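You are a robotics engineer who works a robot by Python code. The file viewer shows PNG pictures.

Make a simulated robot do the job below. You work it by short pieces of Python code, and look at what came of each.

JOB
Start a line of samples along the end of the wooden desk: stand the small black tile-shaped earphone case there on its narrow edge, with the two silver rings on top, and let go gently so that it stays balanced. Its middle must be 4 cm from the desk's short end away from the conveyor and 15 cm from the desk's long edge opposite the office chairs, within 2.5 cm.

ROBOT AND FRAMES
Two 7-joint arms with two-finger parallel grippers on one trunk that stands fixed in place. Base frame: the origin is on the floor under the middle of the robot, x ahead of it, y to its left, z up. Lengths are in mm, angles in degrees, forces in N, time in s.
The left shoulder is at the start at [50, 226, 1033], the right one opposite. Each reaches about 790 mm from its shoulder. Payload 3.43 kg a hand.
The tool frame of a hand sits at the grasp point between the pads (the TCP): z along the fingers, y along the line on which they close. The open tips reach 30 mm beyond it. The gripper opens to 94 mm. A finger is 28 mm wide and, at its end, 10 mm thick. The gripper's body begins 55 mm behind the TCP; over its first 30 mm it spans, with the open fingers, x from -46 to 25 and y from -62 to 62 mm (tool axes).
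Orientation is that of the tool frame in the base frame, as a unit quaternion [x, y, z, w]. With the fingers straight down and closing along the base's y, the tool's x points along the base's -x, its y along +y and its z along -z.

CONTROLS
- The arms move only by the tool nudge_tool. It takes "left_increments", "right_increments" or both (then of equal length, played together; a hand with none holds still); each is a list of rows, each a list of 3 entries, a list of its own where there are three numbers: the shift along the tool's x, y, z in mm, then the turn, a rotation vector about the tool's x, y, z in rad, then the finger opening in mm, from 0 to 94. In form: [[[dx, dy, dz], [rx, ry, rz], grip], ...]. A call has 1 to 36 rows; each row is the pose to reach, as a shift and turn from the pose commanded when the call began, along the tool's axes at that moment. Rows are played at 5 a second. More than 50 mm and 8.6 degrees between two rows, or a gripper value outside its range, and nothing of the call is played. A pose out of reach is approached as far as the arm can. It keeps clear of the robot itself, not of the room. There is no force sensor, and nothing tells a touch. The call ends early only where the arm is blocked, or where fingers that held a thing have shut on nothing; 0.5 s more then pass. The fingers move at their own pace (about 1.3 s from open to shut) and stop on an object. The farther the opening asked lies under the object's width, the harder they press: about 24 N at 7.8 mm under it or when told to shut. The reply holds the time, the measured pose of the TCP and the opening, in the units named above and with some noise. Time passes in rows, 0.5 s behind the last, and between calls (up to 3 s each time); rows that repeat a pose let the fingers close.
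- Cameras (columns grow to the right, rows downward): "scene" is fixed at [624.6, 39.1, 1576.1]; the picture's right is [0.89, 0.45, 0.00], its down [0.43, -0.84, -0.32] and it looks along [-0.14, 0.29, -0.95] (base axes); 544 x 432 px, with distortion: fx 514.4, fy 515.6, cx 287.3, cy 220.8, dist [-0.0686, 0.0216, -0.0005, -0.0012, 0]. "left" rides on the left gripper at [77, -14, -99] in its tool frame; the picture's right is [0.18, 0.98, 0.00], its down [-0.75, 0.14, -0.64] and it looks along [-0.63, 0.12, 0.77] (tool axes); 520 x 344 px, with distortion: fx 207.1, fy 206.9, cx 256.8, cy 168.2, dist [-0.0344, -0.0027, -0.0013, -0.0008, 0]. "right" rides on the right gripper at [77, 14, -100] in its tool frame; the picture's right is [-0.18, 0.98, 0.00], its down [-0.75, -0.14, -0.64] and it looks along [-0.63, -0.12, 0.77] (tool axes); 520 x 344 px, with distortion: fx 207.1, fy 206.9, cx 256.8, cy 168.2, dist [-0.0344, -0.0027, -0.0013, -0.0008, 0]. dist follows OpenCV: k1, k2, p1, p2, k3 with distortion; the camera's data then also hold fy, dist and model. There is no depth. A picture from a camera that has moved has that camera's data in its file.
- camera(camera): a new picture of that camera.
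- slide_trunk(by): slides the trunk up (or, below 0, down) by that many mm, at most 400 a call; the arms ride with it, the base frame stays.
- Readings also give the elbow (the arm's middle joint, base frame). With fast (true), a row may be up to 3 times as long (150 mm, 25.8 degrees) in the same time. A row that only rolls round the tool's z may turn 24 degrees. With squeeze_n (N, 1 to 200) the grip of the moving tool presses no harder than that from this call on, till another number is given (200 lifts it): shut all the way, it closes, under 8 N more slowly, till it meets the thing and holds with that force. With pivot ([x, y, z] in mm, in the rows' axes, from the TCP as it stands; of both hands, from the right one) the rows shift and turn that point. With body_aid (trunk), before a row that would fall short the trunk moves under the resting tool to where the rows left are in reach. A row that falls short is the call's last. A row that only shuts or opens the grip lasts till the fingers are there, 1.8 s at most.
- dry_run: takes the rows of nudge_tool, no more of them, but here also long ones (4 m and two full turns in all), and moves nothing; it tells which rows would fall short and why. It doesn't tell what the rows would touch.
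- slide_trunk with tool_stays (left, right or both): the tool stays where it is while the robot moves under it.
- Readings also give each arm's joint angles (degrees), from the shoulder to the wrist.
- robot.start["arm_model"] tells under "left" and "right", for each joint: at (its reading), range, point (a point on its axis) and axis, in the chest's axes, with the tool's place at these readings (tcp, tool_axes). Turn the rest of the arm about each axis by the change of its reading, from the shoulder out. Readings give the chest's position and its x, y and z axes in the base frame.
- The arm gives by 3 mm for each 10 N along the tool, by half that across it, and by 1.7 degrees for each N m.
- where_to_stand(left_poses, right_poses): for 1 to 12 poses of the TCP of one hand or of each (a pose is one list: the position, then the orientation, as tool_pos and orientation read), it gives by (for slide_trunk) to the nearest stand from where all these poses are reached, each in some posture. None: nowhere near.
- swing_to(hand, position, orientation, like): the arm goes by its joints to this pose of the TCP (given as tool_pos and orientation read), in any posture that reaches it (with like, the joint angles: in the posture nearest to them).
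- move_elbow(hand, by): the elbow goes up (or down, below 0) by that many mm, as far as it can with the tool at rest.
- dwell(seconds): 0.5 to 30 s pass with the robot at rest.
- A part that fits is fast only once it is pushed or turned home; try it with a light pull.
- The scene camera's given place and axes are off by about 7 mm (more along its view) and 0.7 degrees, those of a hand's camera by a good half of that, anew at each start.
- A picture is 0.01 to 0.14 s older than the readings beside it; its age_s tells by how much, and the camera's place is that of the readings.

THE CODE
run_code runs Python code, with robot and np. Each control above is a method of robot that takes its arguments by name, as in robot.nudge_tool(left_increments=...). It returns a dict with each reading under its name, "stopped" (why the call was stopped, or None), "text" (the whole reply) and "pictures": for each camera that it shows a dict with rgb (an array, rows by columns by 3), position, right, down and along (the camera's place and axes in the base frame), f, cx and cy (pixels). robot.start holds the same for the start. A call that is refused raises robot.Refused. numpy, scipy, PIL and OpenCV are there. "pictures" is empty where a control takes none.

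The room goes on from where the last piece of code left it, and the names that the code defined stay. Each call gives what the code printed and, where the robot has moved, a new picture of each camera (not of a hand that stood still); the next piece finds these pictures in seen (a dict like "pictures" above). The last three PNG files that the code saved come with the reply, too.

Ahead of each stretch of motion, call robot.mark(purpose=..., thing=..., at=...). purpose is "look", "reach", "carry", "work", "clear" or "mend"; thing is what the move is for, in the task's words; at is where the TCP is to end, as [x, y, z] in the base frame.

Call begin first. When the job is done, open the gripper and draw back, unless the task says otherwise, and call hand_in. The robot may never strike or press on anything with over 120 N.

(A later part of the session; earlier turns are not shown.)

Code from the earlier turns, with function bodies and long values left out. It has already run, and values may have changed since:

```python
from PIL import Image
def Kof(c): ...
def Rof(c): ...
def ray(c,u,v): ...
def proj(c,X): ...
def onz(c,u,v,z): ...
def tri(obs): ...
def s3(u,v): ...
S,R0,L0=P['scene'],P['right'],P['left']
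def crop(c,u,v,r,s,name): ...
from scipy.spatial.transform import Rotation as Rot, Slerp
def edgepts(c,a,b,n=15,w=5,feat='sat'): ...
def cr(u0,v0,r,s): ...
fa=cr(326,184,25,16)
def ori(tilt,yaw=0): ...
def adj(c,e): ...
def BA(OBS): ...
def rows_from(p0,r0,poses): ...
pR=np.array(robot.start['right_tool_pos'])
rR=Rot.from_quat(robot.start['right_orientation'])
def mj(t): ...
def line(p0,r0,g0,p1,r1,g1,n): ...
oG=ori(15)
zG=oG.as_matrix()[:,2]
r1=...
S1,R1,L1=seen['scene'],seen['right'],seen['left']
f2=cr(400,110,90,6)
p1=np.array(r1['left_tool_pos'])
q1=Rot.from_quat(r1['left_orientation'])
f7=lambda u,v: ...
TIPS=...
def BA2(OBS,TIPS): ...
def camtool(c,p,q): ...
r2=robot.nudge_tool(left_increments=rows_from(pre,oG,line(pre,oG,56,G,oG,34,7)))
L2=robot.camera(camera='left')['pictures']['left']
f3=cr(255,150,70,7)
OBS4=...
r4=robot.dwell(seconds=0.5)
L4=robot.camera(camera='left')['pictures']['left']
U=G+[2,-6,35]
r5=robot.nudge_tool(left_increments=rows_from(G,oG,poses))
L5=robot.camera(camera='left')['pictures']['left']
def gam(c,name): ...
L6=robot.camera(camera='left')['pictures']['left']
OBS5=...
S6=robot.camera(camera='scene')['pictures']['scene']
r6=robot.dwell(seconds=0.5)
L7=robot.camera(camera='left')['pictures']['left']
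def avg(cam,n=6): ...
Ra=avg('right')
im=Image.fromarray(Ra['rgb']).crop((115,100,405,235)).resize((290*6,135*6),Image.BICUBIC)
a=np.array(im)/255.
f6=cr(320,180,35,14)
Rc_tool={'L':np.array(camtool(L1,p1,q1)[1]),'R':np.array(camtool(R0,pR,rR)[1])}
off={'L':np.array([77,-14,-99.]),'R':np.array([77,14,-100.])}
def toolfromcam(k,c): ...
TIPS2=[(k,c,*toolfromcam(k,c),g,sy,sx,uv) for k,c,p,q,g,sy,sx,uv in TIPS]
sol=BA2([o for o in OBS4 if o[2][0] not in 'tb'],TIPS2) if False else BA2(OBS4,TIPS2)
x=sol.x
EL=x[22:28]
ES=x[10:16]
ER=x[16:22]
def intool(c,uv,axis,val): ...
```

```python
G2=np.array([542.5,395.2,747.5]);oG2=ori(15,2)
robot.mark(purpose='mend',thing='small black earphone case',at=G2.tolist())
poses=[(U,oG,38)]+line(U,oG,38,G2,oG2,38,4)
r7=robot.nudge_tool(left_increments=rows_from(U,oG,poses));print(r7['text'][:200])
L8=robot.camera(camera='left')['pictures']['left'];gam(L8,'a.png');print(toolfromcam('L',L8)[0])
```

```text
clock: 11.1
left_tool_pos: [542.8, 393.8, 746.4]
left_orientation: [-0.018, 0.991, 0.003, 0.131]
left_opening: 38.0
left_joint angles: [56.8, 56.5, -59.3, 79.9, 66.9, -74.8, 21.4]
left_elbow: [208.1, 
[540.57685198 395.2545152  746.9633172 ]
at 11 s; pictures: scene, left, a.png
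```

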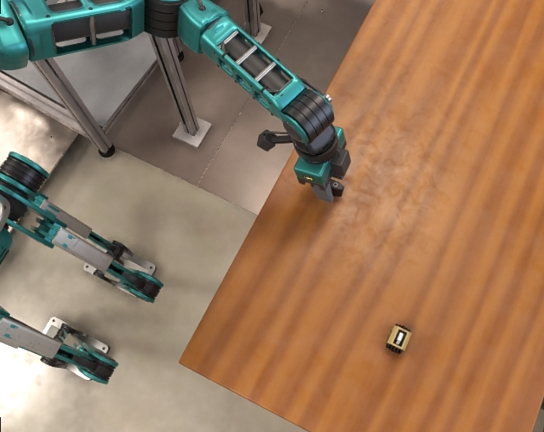

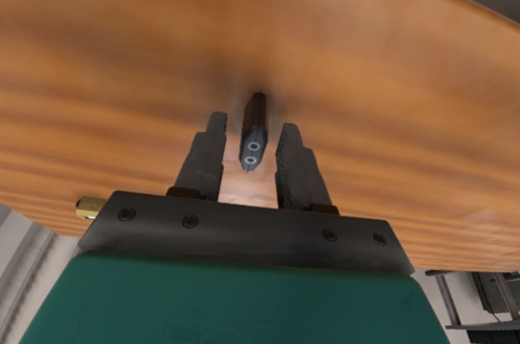

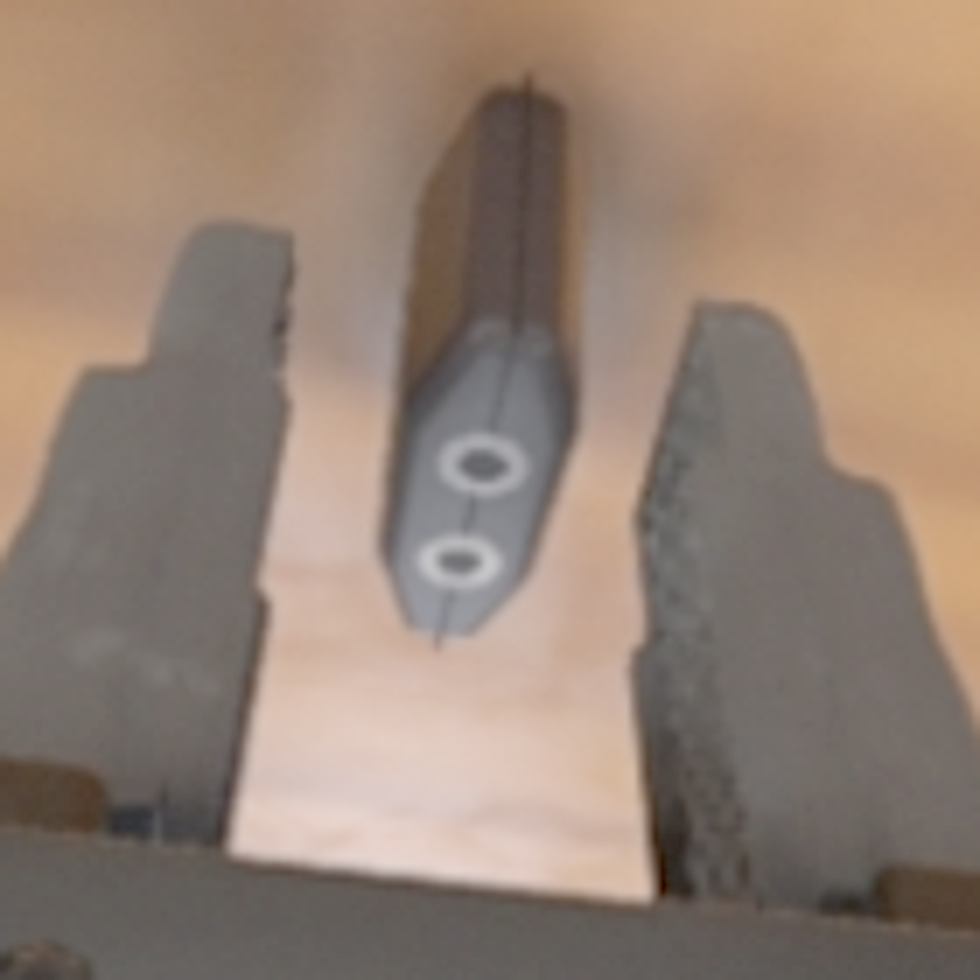

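```python
r8=robot.nudge_tool(left_increments=[[[0,0,0],[0,0,0],0]],squeeze_n=15);print(r8['text'][:200])
L9=robot.camera(camera='left')['pictures']['left'];gam(L9,'a.png');print(toolfromcam('L',L9)[0])
```

```text
clock: 12.5
left_tool_pos: [542.9, 393.8, 746.3]
left_orientation: [-0.018, 0.991, 0.003, 0.131]
left_opening: 16.4
left_joint angles: [56.8, 56.5, -59.3, 79.8, 66.9, -74.8, 21.4]
left_elbow: [207.8, 
[540.58945061 395.25740587 746.78059649]
at 13 s; pictures: scene, left, a.png
```

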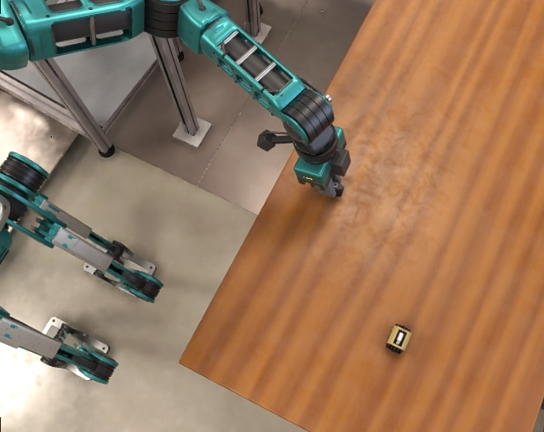

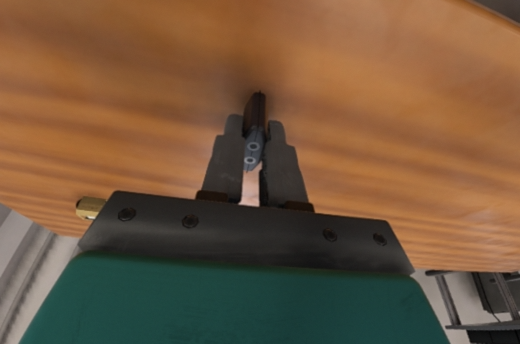

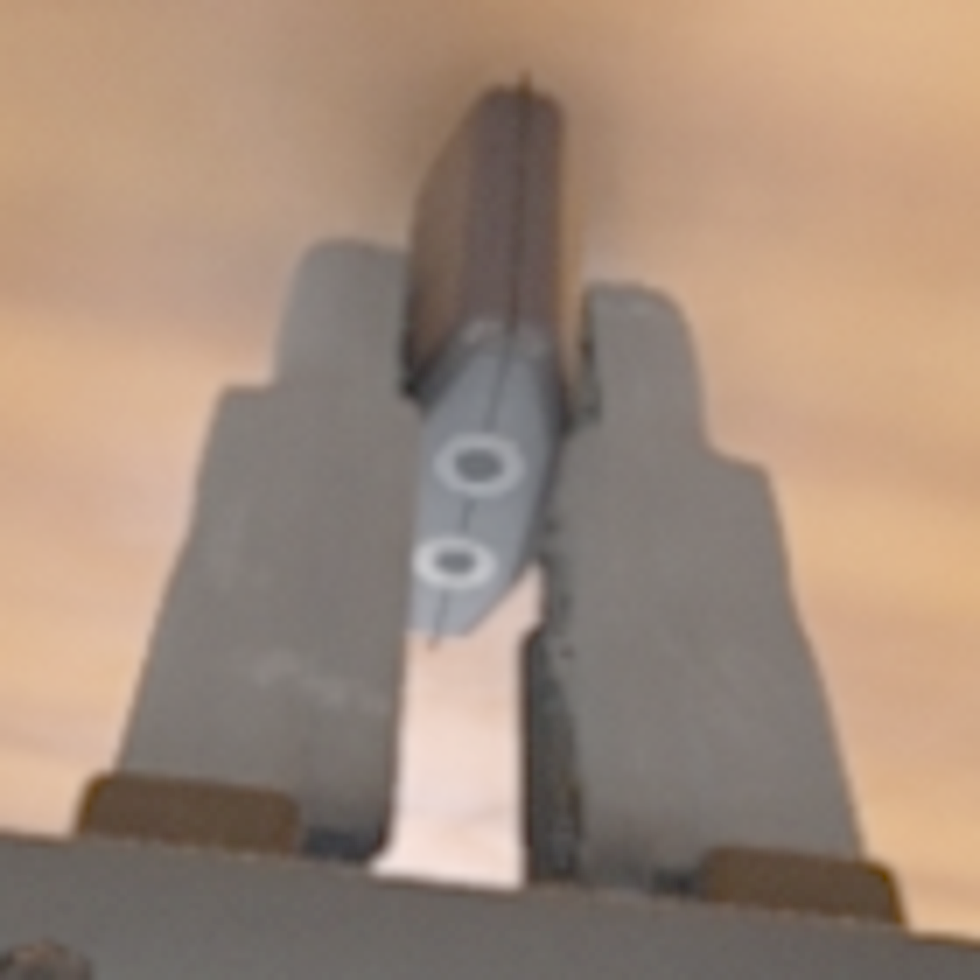

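```python
T=np.array([597,41.5,747.5])
robot.mark(purpose='carry',thing='small black earphone case',at=T.tolist())
U2=G2+[1,-5,25]
poses=[(G2+np.array([1*s**3,-5*s**3,25*s]),oG2,0) for s in mj(np.arange(1,5)/4)]
r9=robot.nudge_tool(left_increments=rows_from(G2,oG2,poses));print(r9['text'][:200])
L10=robot.camera(camera='left')['pictures']['left'];gam(L10,'a.png');print(toolfromcam('L',L10)[0])
```

```text
clock: 13.6
left_tool_pos: [541.1, 392.4, 772.1]
left_orientation: [-0.017, 0.991, 0.002, 0.131]
left_opening: 16.4
left_joint angles: [58.9, 56.9, -58.4, 81.6, 67.5, -78.3, 22.2]
left_elbow: [209.4, 
[541.63121016 391.16772571 771.55175547]
at 14 s; pictures: scene, left, a.png
```

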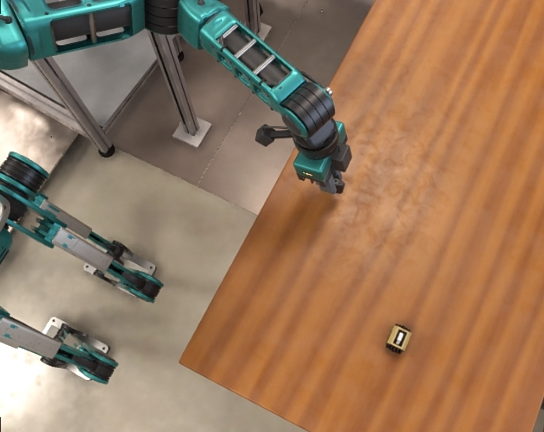

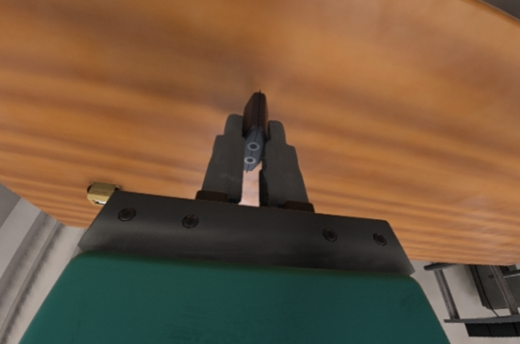

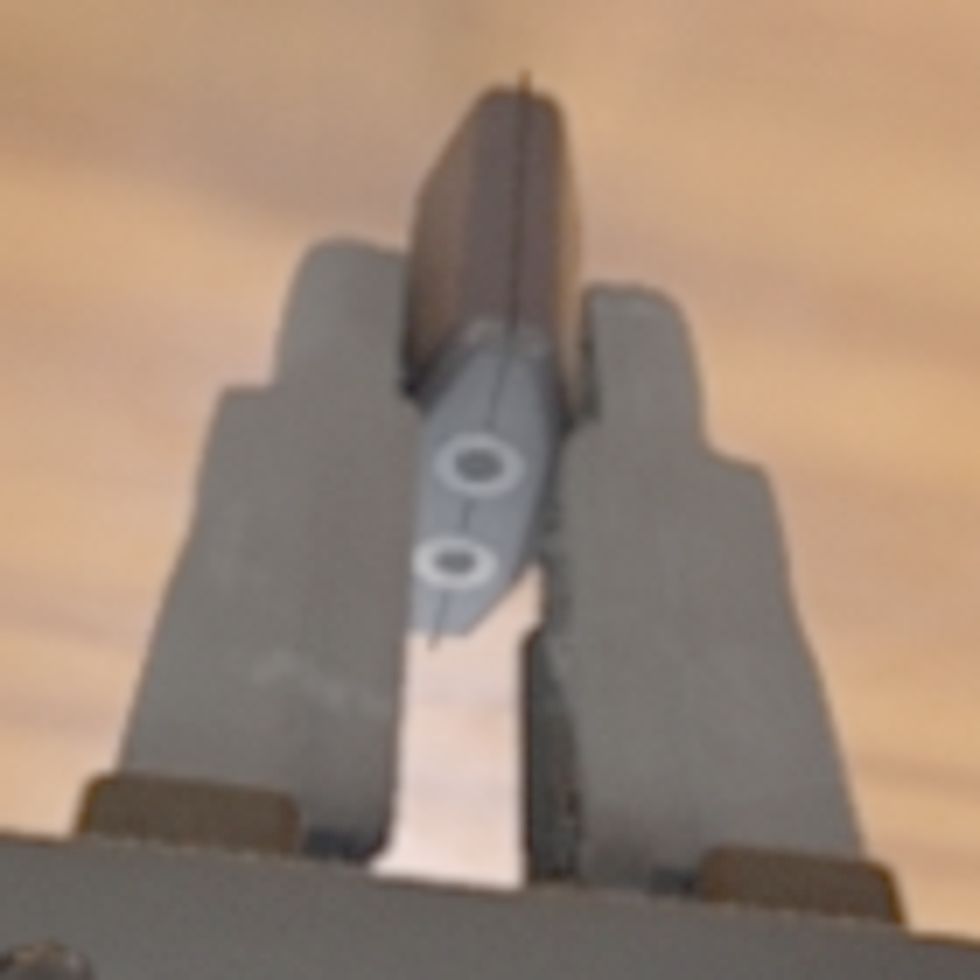

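```python
A=T+[0,0,12]
poses=line(U2,oG2,0,A,oG,0,16)
ss=mj(np.arange(1,17)/16)
poses=[(p+[0,0,15*np.sin(np.pi*s)],r,g) for (p,r,g),s in zip(poses,ss)]
rows=rows_from(U2,oG2,poses);d=robot.dry_run(left_increments=rows)['text'];print(d)
if d.startswith('every row'):
    r10=robot.nudge_tool(left_increments=rows);print(r10['text'])
    L11=robot.camera(camera='left')['pictures']['left'];gam(L11,'a.png');p,q=toolfromcam('L',L11);print(p,(q*toolfromcam('L',L9)[1].inv()).as_rotvec(degrees=True))
    R11=avg('right');crop(R11,395,120,40,12,'b.png')
```

```text
every row is in reach
clock: 17.2
left_tool_pos: [596.8, 40.6, 758.9]
left_orientation: [-0.001, 0.991, -0.002, 0.131]
left_opening: 16.4
left_joint angles: [68.7, 7.4, -68.6, 60.0, 51.5, -84.1, 47.7]
left_elbow: [334.8, 244.4, 930.8]
right_tool_pos: [440.8, -189.1, 962.2]
right_orientation: [0.001, 1.0, 0.0, 0.0]
right_opening: 94.1
right_joint angles: [102.8, 44.1, -84.6, 101.0, -78.0, 102.2, -121.3]
right_elbow: [278.8, -421.4, 1084.2]
left joints allow a turn about the tool's z of: [220.0, -150.0]
trunk travel left (down, up): [-61.0, 206.0]
chest position: [0.6, -0.2, 1033.8]
chest axes: [[1.0, 0.0, 0.0], [0.0, 1.0, 0.0001], [0.0, -0.0001, 1.0]]
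[594.97433355  40.67691753 760.69726499] [-0.22482619  0.01242591 -1.82719193]
at 17 s; pictures: scene, left, a.png, b.png
```

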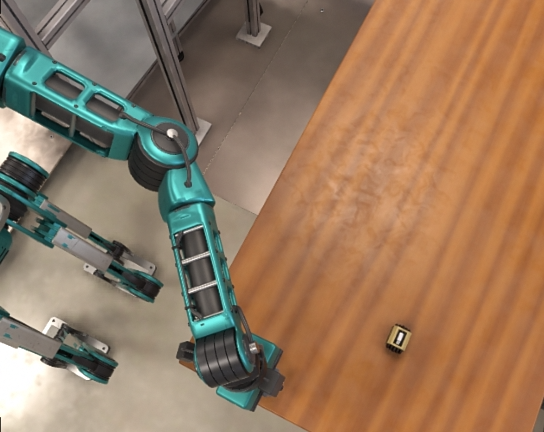

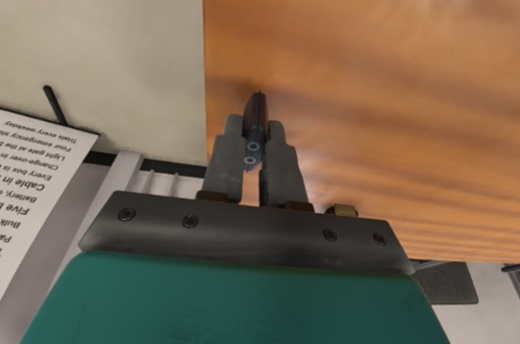

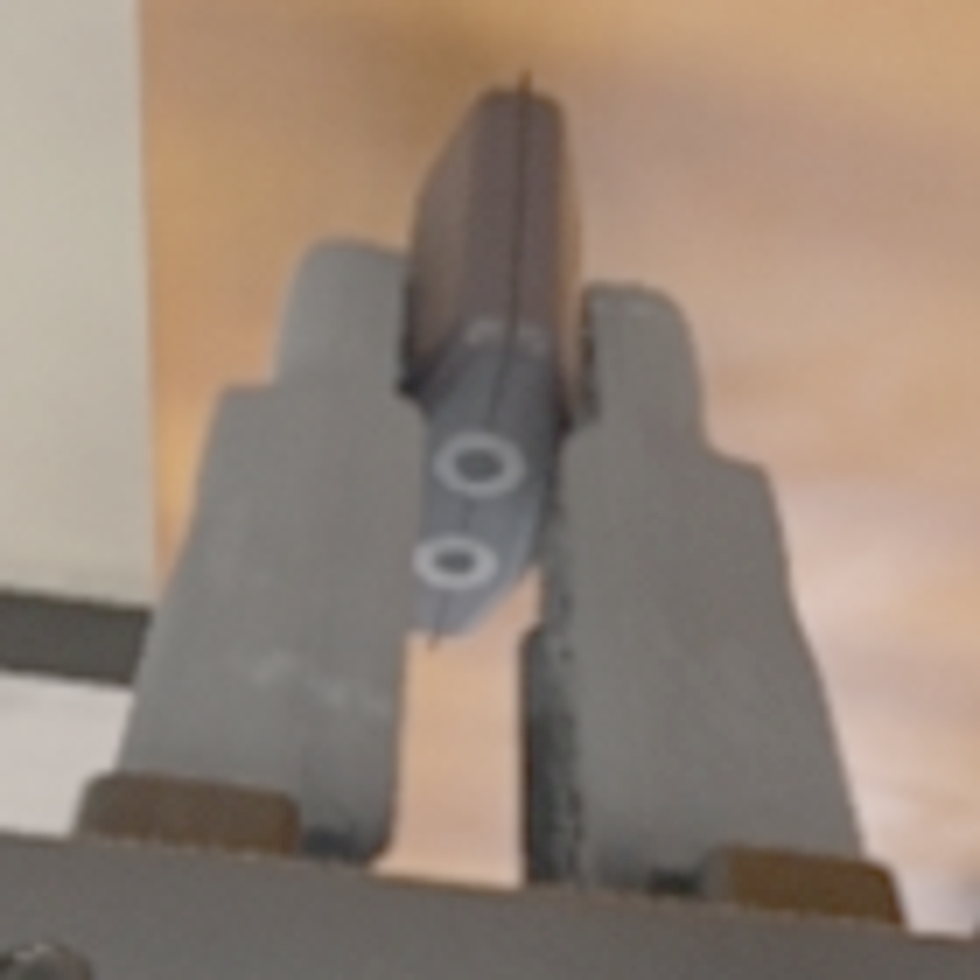

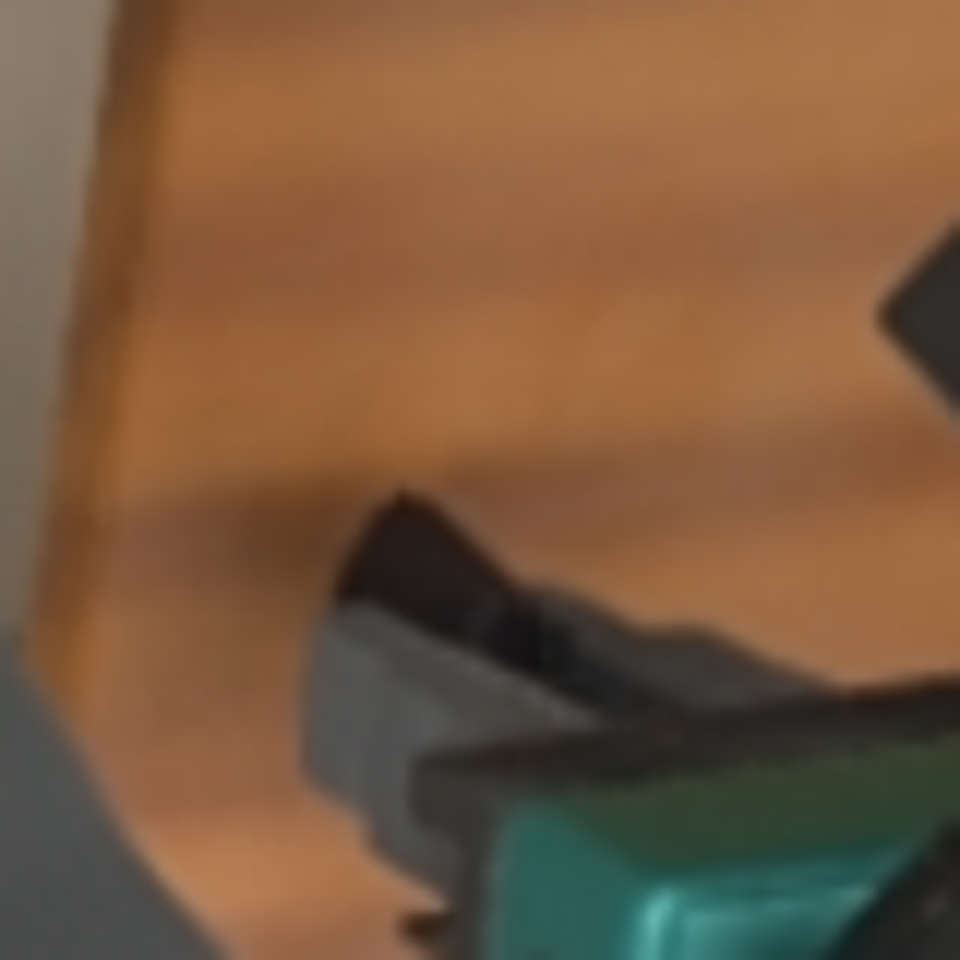

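```python
e=edgepts(L11,(203,5),(207,150),10);X=np.array([onz(adj(L11,EL),*p_,x[2]) for p_ in e]);print(X[:,:2].round(1).tolist())
ye=np.polyval(np.polyfit(X[:,0],X[:,1],1),601)
zt=x[7]+p[2]-746.8
cen=np.mean([onz(adj(L11,EL),*f3(*p_),zt) for p_ in [(479,465),(454,561)]],0);print('edge y',ye,'case',cen)
dy=float(np.clip(ye+40-cen[1],-4,4));T2=A+[0,dy,-14.0];print(T2)
r11=robot.nudge_tool(left_increments=rows_from(A,oG,[(A+[0,dy*min(1,1.5*s),-14*s],oG,0) for s in mj(np.arange(1,8)/7)]));print(r11['text'][:200])
L12=robot.camera(camera='left')['pictures']['left'];gam(L12,'a.png');p,q=toolfromcam('L',L12);print(p,(q*toolfromcam('L',L9)[1].inv()).as_rotvec(degrees=True))
R12=avg('right');crop(R12,395,120,40,12,'b.png')
```

```text
[[541.8, 0.6], [549.9, 0.7], [558.8, 0.6], [568.8, 0.6], [580.0, 0.7], [592.8, 0.6], [607.4, 0.7], [624.4, 0.9], [644.4, 0.8], [668.5, 0.8]]
edge y 0.7073105582544135 case [601.88422055  40.33557671 749.16264973]
[597.          41.87173385 745.5       ]
clock: 18.8
left_tool_pos: [596.7, 42.2, 746.7]
left_orientation: [-0.001, 0.991, -0.002, 0.132]
left_opening: 16.4
left_joint angles: [67.5, 7.1, -68.9, 58.9, 50.7, -82.5, 47.4]
left_elbow: [332.5, 2
[596.03020524  43.29027145 747.12111667] [-0.05910813 -0.14711745 -1.99984502]
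at 19 s; pictures: scene, left, a.png, b.png
```

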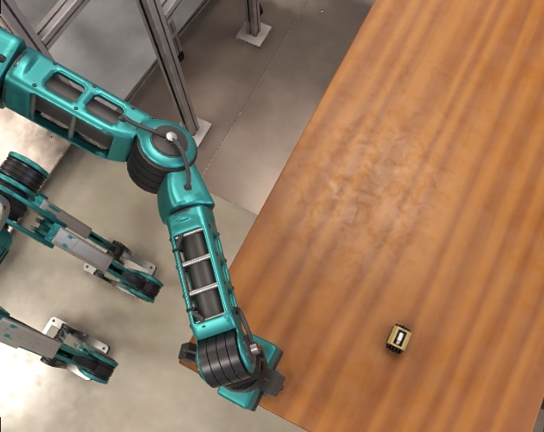

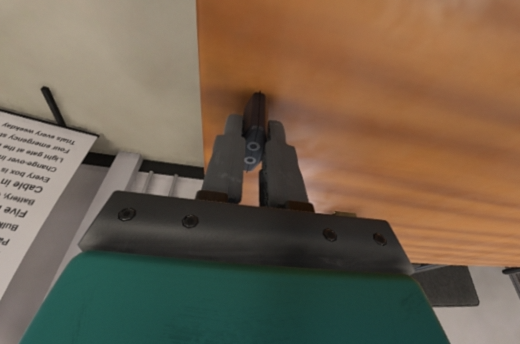

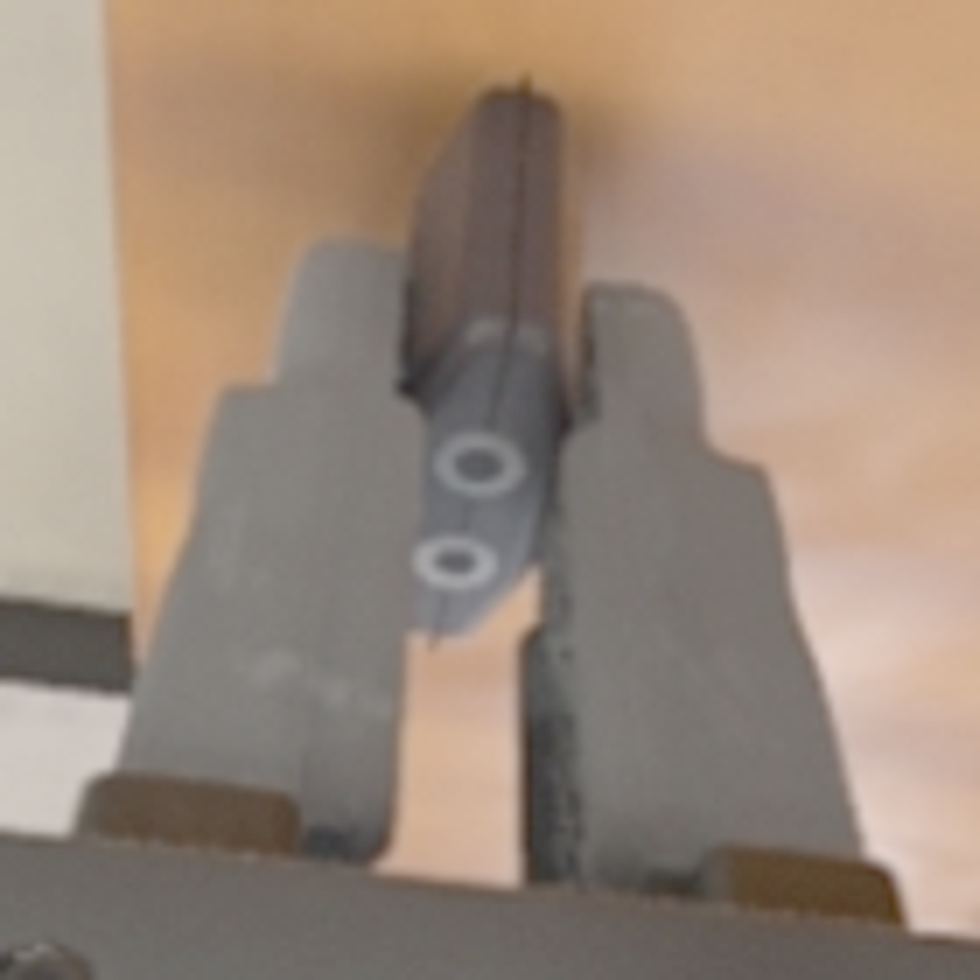

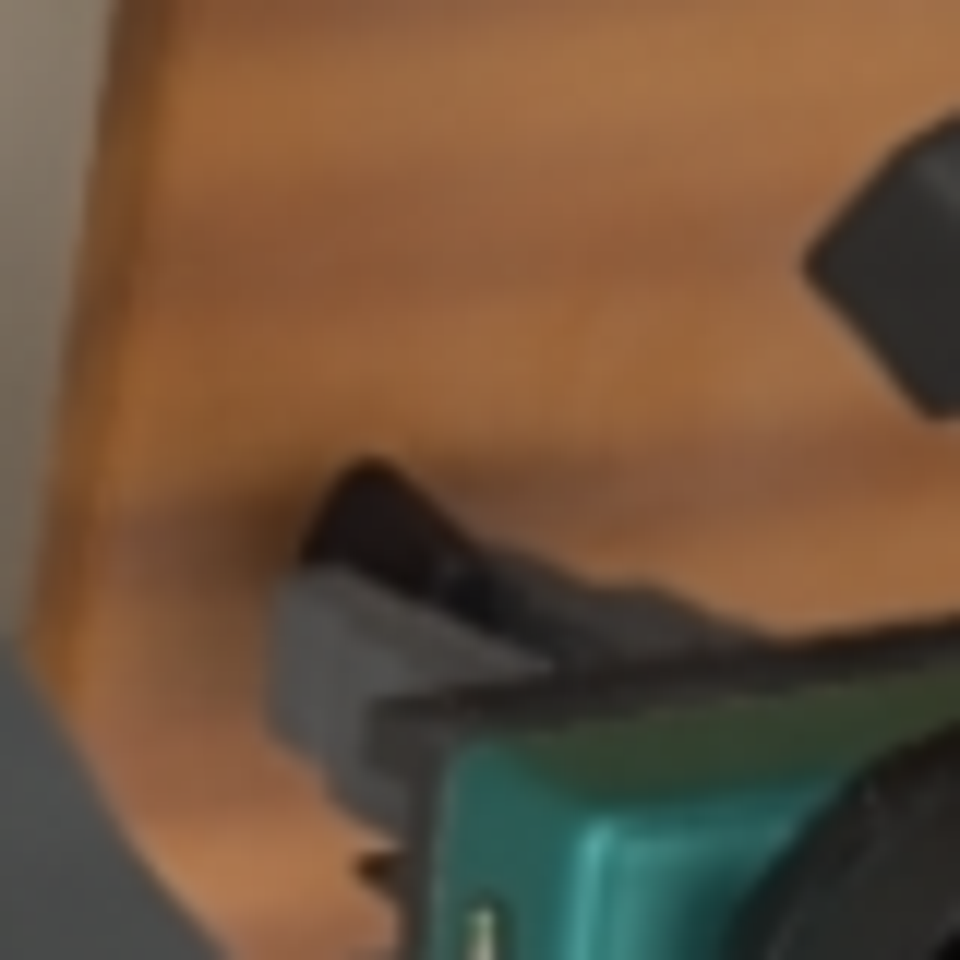

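```python
E=T2-100*zG
robot.mark(purpose='clear',thing='small black earphone case',at=E.round(1).tolist())
r12=robot.nudge_tool(left_increments=[[[0,0,0],[0,0,0],g] for g in (15,19,24,32,44)]);print(r12['text'][:200])
L13=robot.camera(camera='left')['pictures']['left'];gam(L13,'a.png');print(toolfromcam('L',L13)[0])
```

```text
clock: 20.5
left_tool_pos: [596.3, 41.8, 743.9]
left_orientation: [0.0, 0.991, -0.001, 0.133]
left_opening: 44.5
left_joint angles: [67.3, 7.2, -69.0, 59.2, 50.5, -82.4, 47.5]
left_elbow: [332.3, 246.
[594.87706636  40.71508244 745.47346133]
at 21 s; pictures: scene, left, a.png
```

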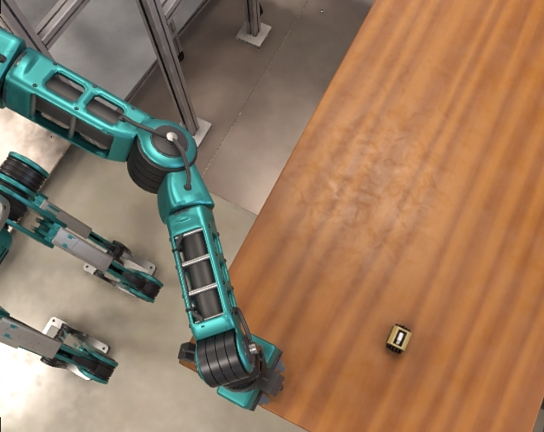

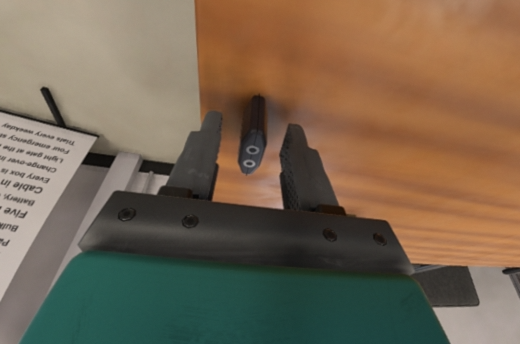

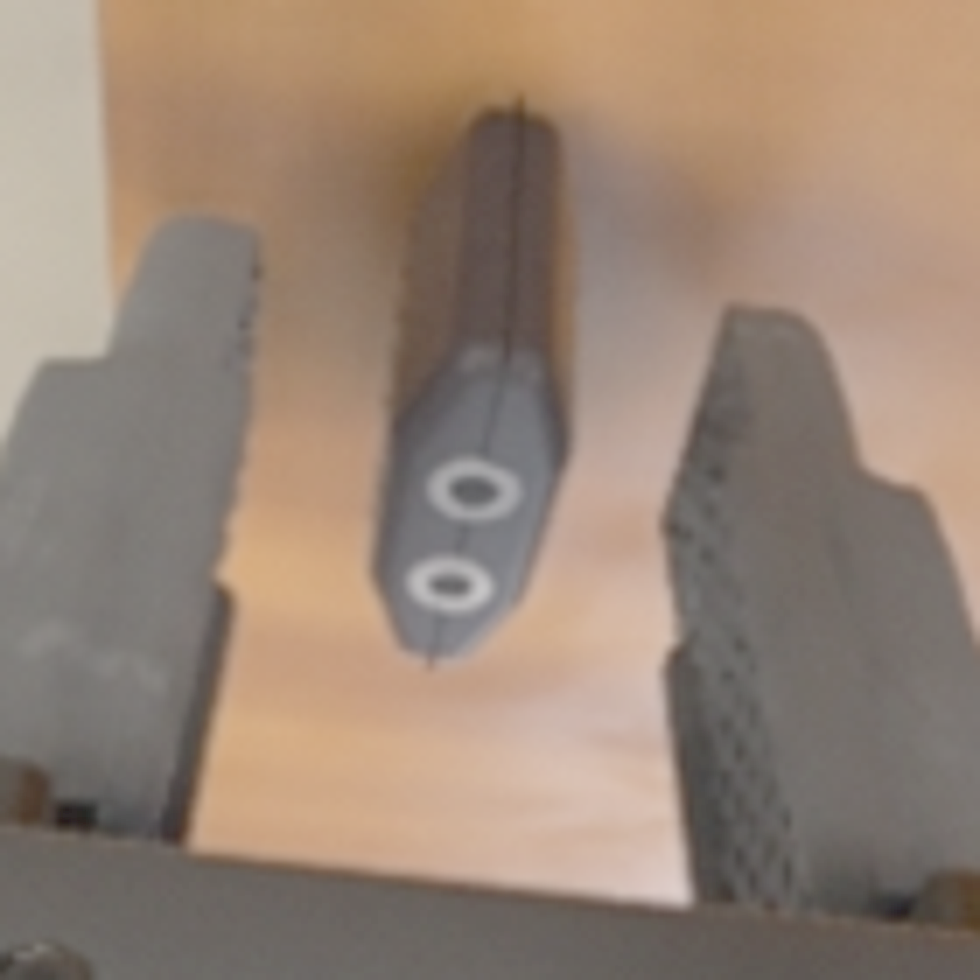

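```python
E=T2-130*zG
robot.mark(purpose='clear',thing='small black earphone case',at=E.round(1).tolist())
r13=robot.nudge_tool(left_increments=rows_from(T2,oG,line(T2,oG,44,E,oG,94,8)));print(r13['text'][:200])
L14=avg('left');R14=avg('right');S14=avg('scene')
im=Image.fromarray(L14['rgb']);im.resize((1560,1032),Image.LANCZOS).save('a.png');crop(R14,395,120,40,12,'b.png')
print(proj(adj(L14,EL),[[594.3,41,735.3],[609.1,41,735.3]])*3+1)
```

```text
clock: 22.5
left_tool_pos: [563.1, 41.7, 871.6]
left_orientation: [0.001, 0.992, 0.0, 0.13]
left_opening: 93.5
left_joint angles: [76.4, 11.3, -64.1, 74.5, 57.4, -99.5, 53.8]
left_elbow: [347.2, 264.8
[[761.37008217 242.10388141]
 [755.32681649 276.49935228]]
at 23 s; pictures: scene, left, a.png, b.png
```

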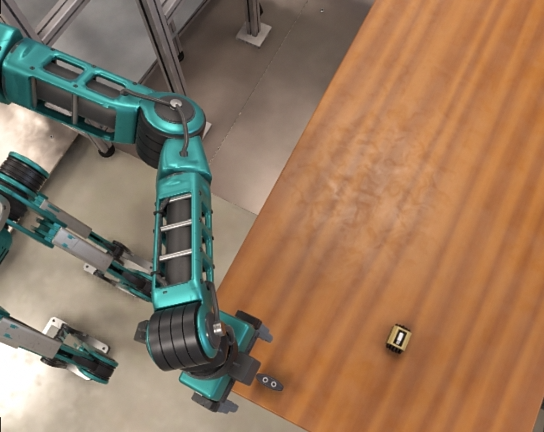

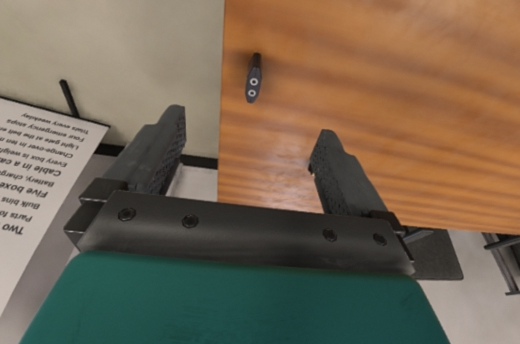

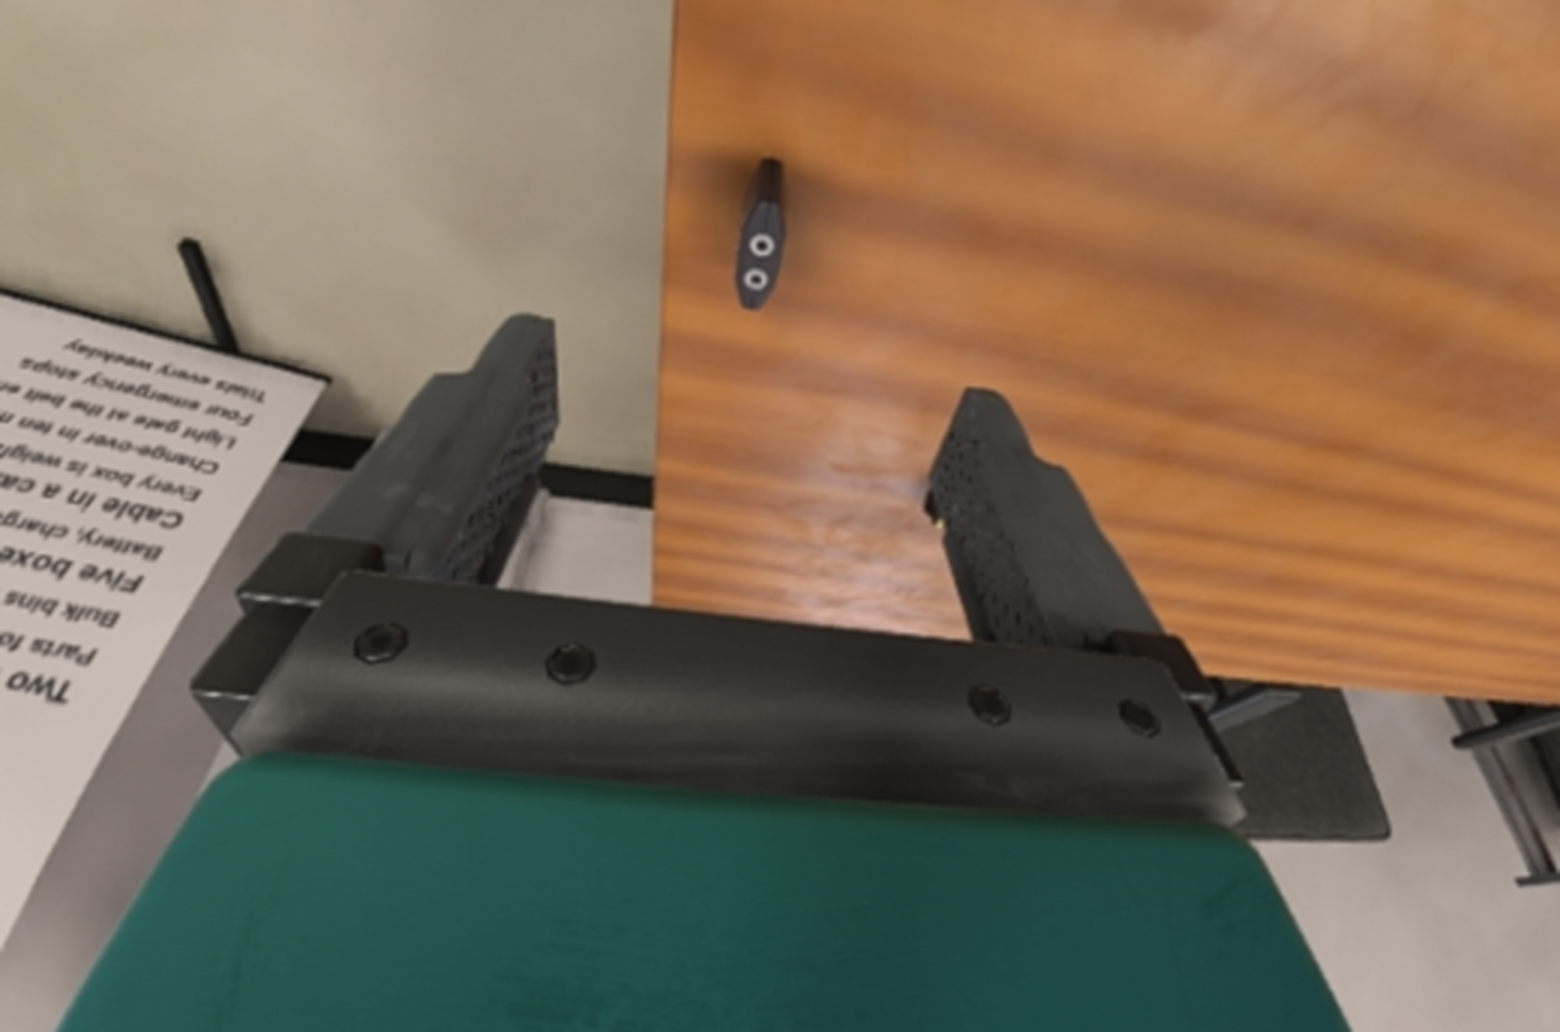

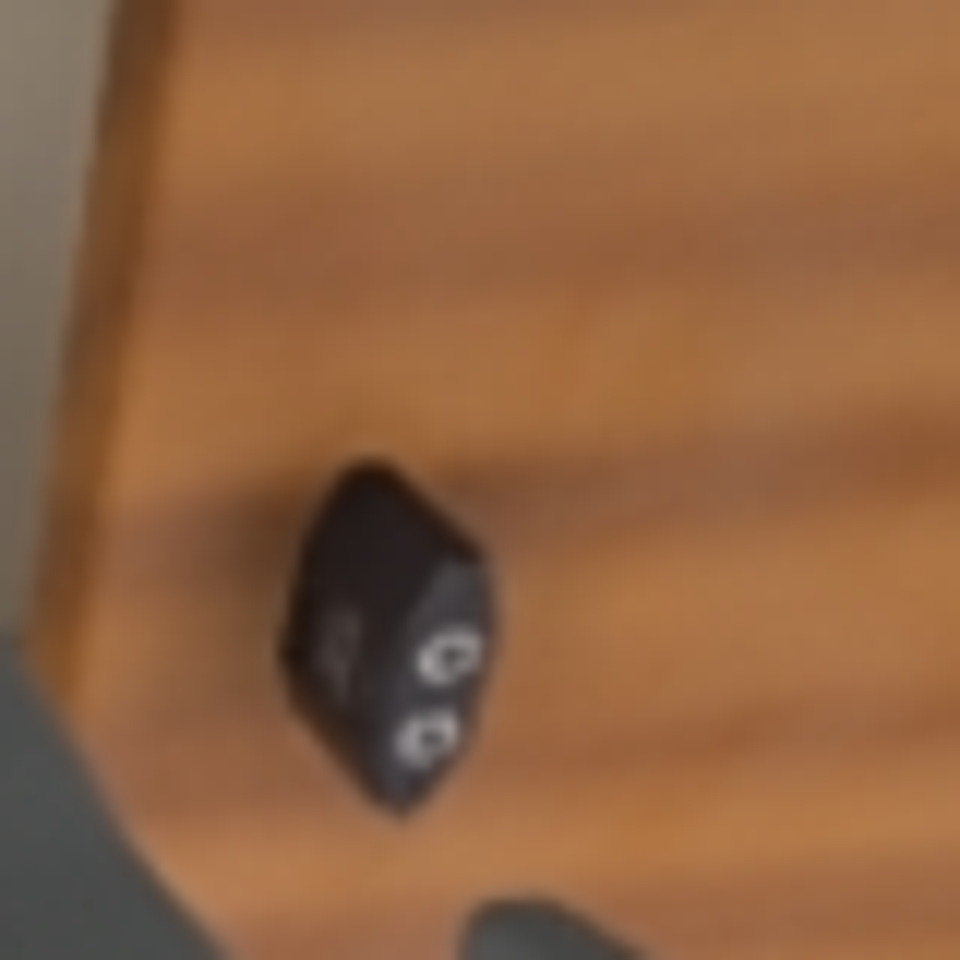

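```python
fr=cr(395,120,40,12)
cs=np.mean([onz(adj(S14,ES),*p_,x[7]) for p_ in [(265.5,380),(273.5,384.5)]],0);ks=onz(adj(S,ES),*s3(538,1087),x[2])
crr=np.mean([onz(adj(R14,ER),*fr(*p_),x[7]) for p_ in [(450,657),(428,738)]],0);kr=onz(adj(R1,ER),*f2(390,175),x[2])
cl=np.mean([onz(adj(L14,EL),*s3(*p_),x[7]) for p_ in [(761,245),(755,279)]],0)
print('scene',(cs-ks)[:2].round(1),'right',(crr-kr)[:2].round(1),'left',(cl[:2]-[x[0],ye]).round(1))
```

```text
scene [151.   38.6] right [150.1  39.3] left [151.2  40.3]
at 23 s; pictures: none, as the robot has not moved
```

Request:
hand_in()

```text
Handed in.
```

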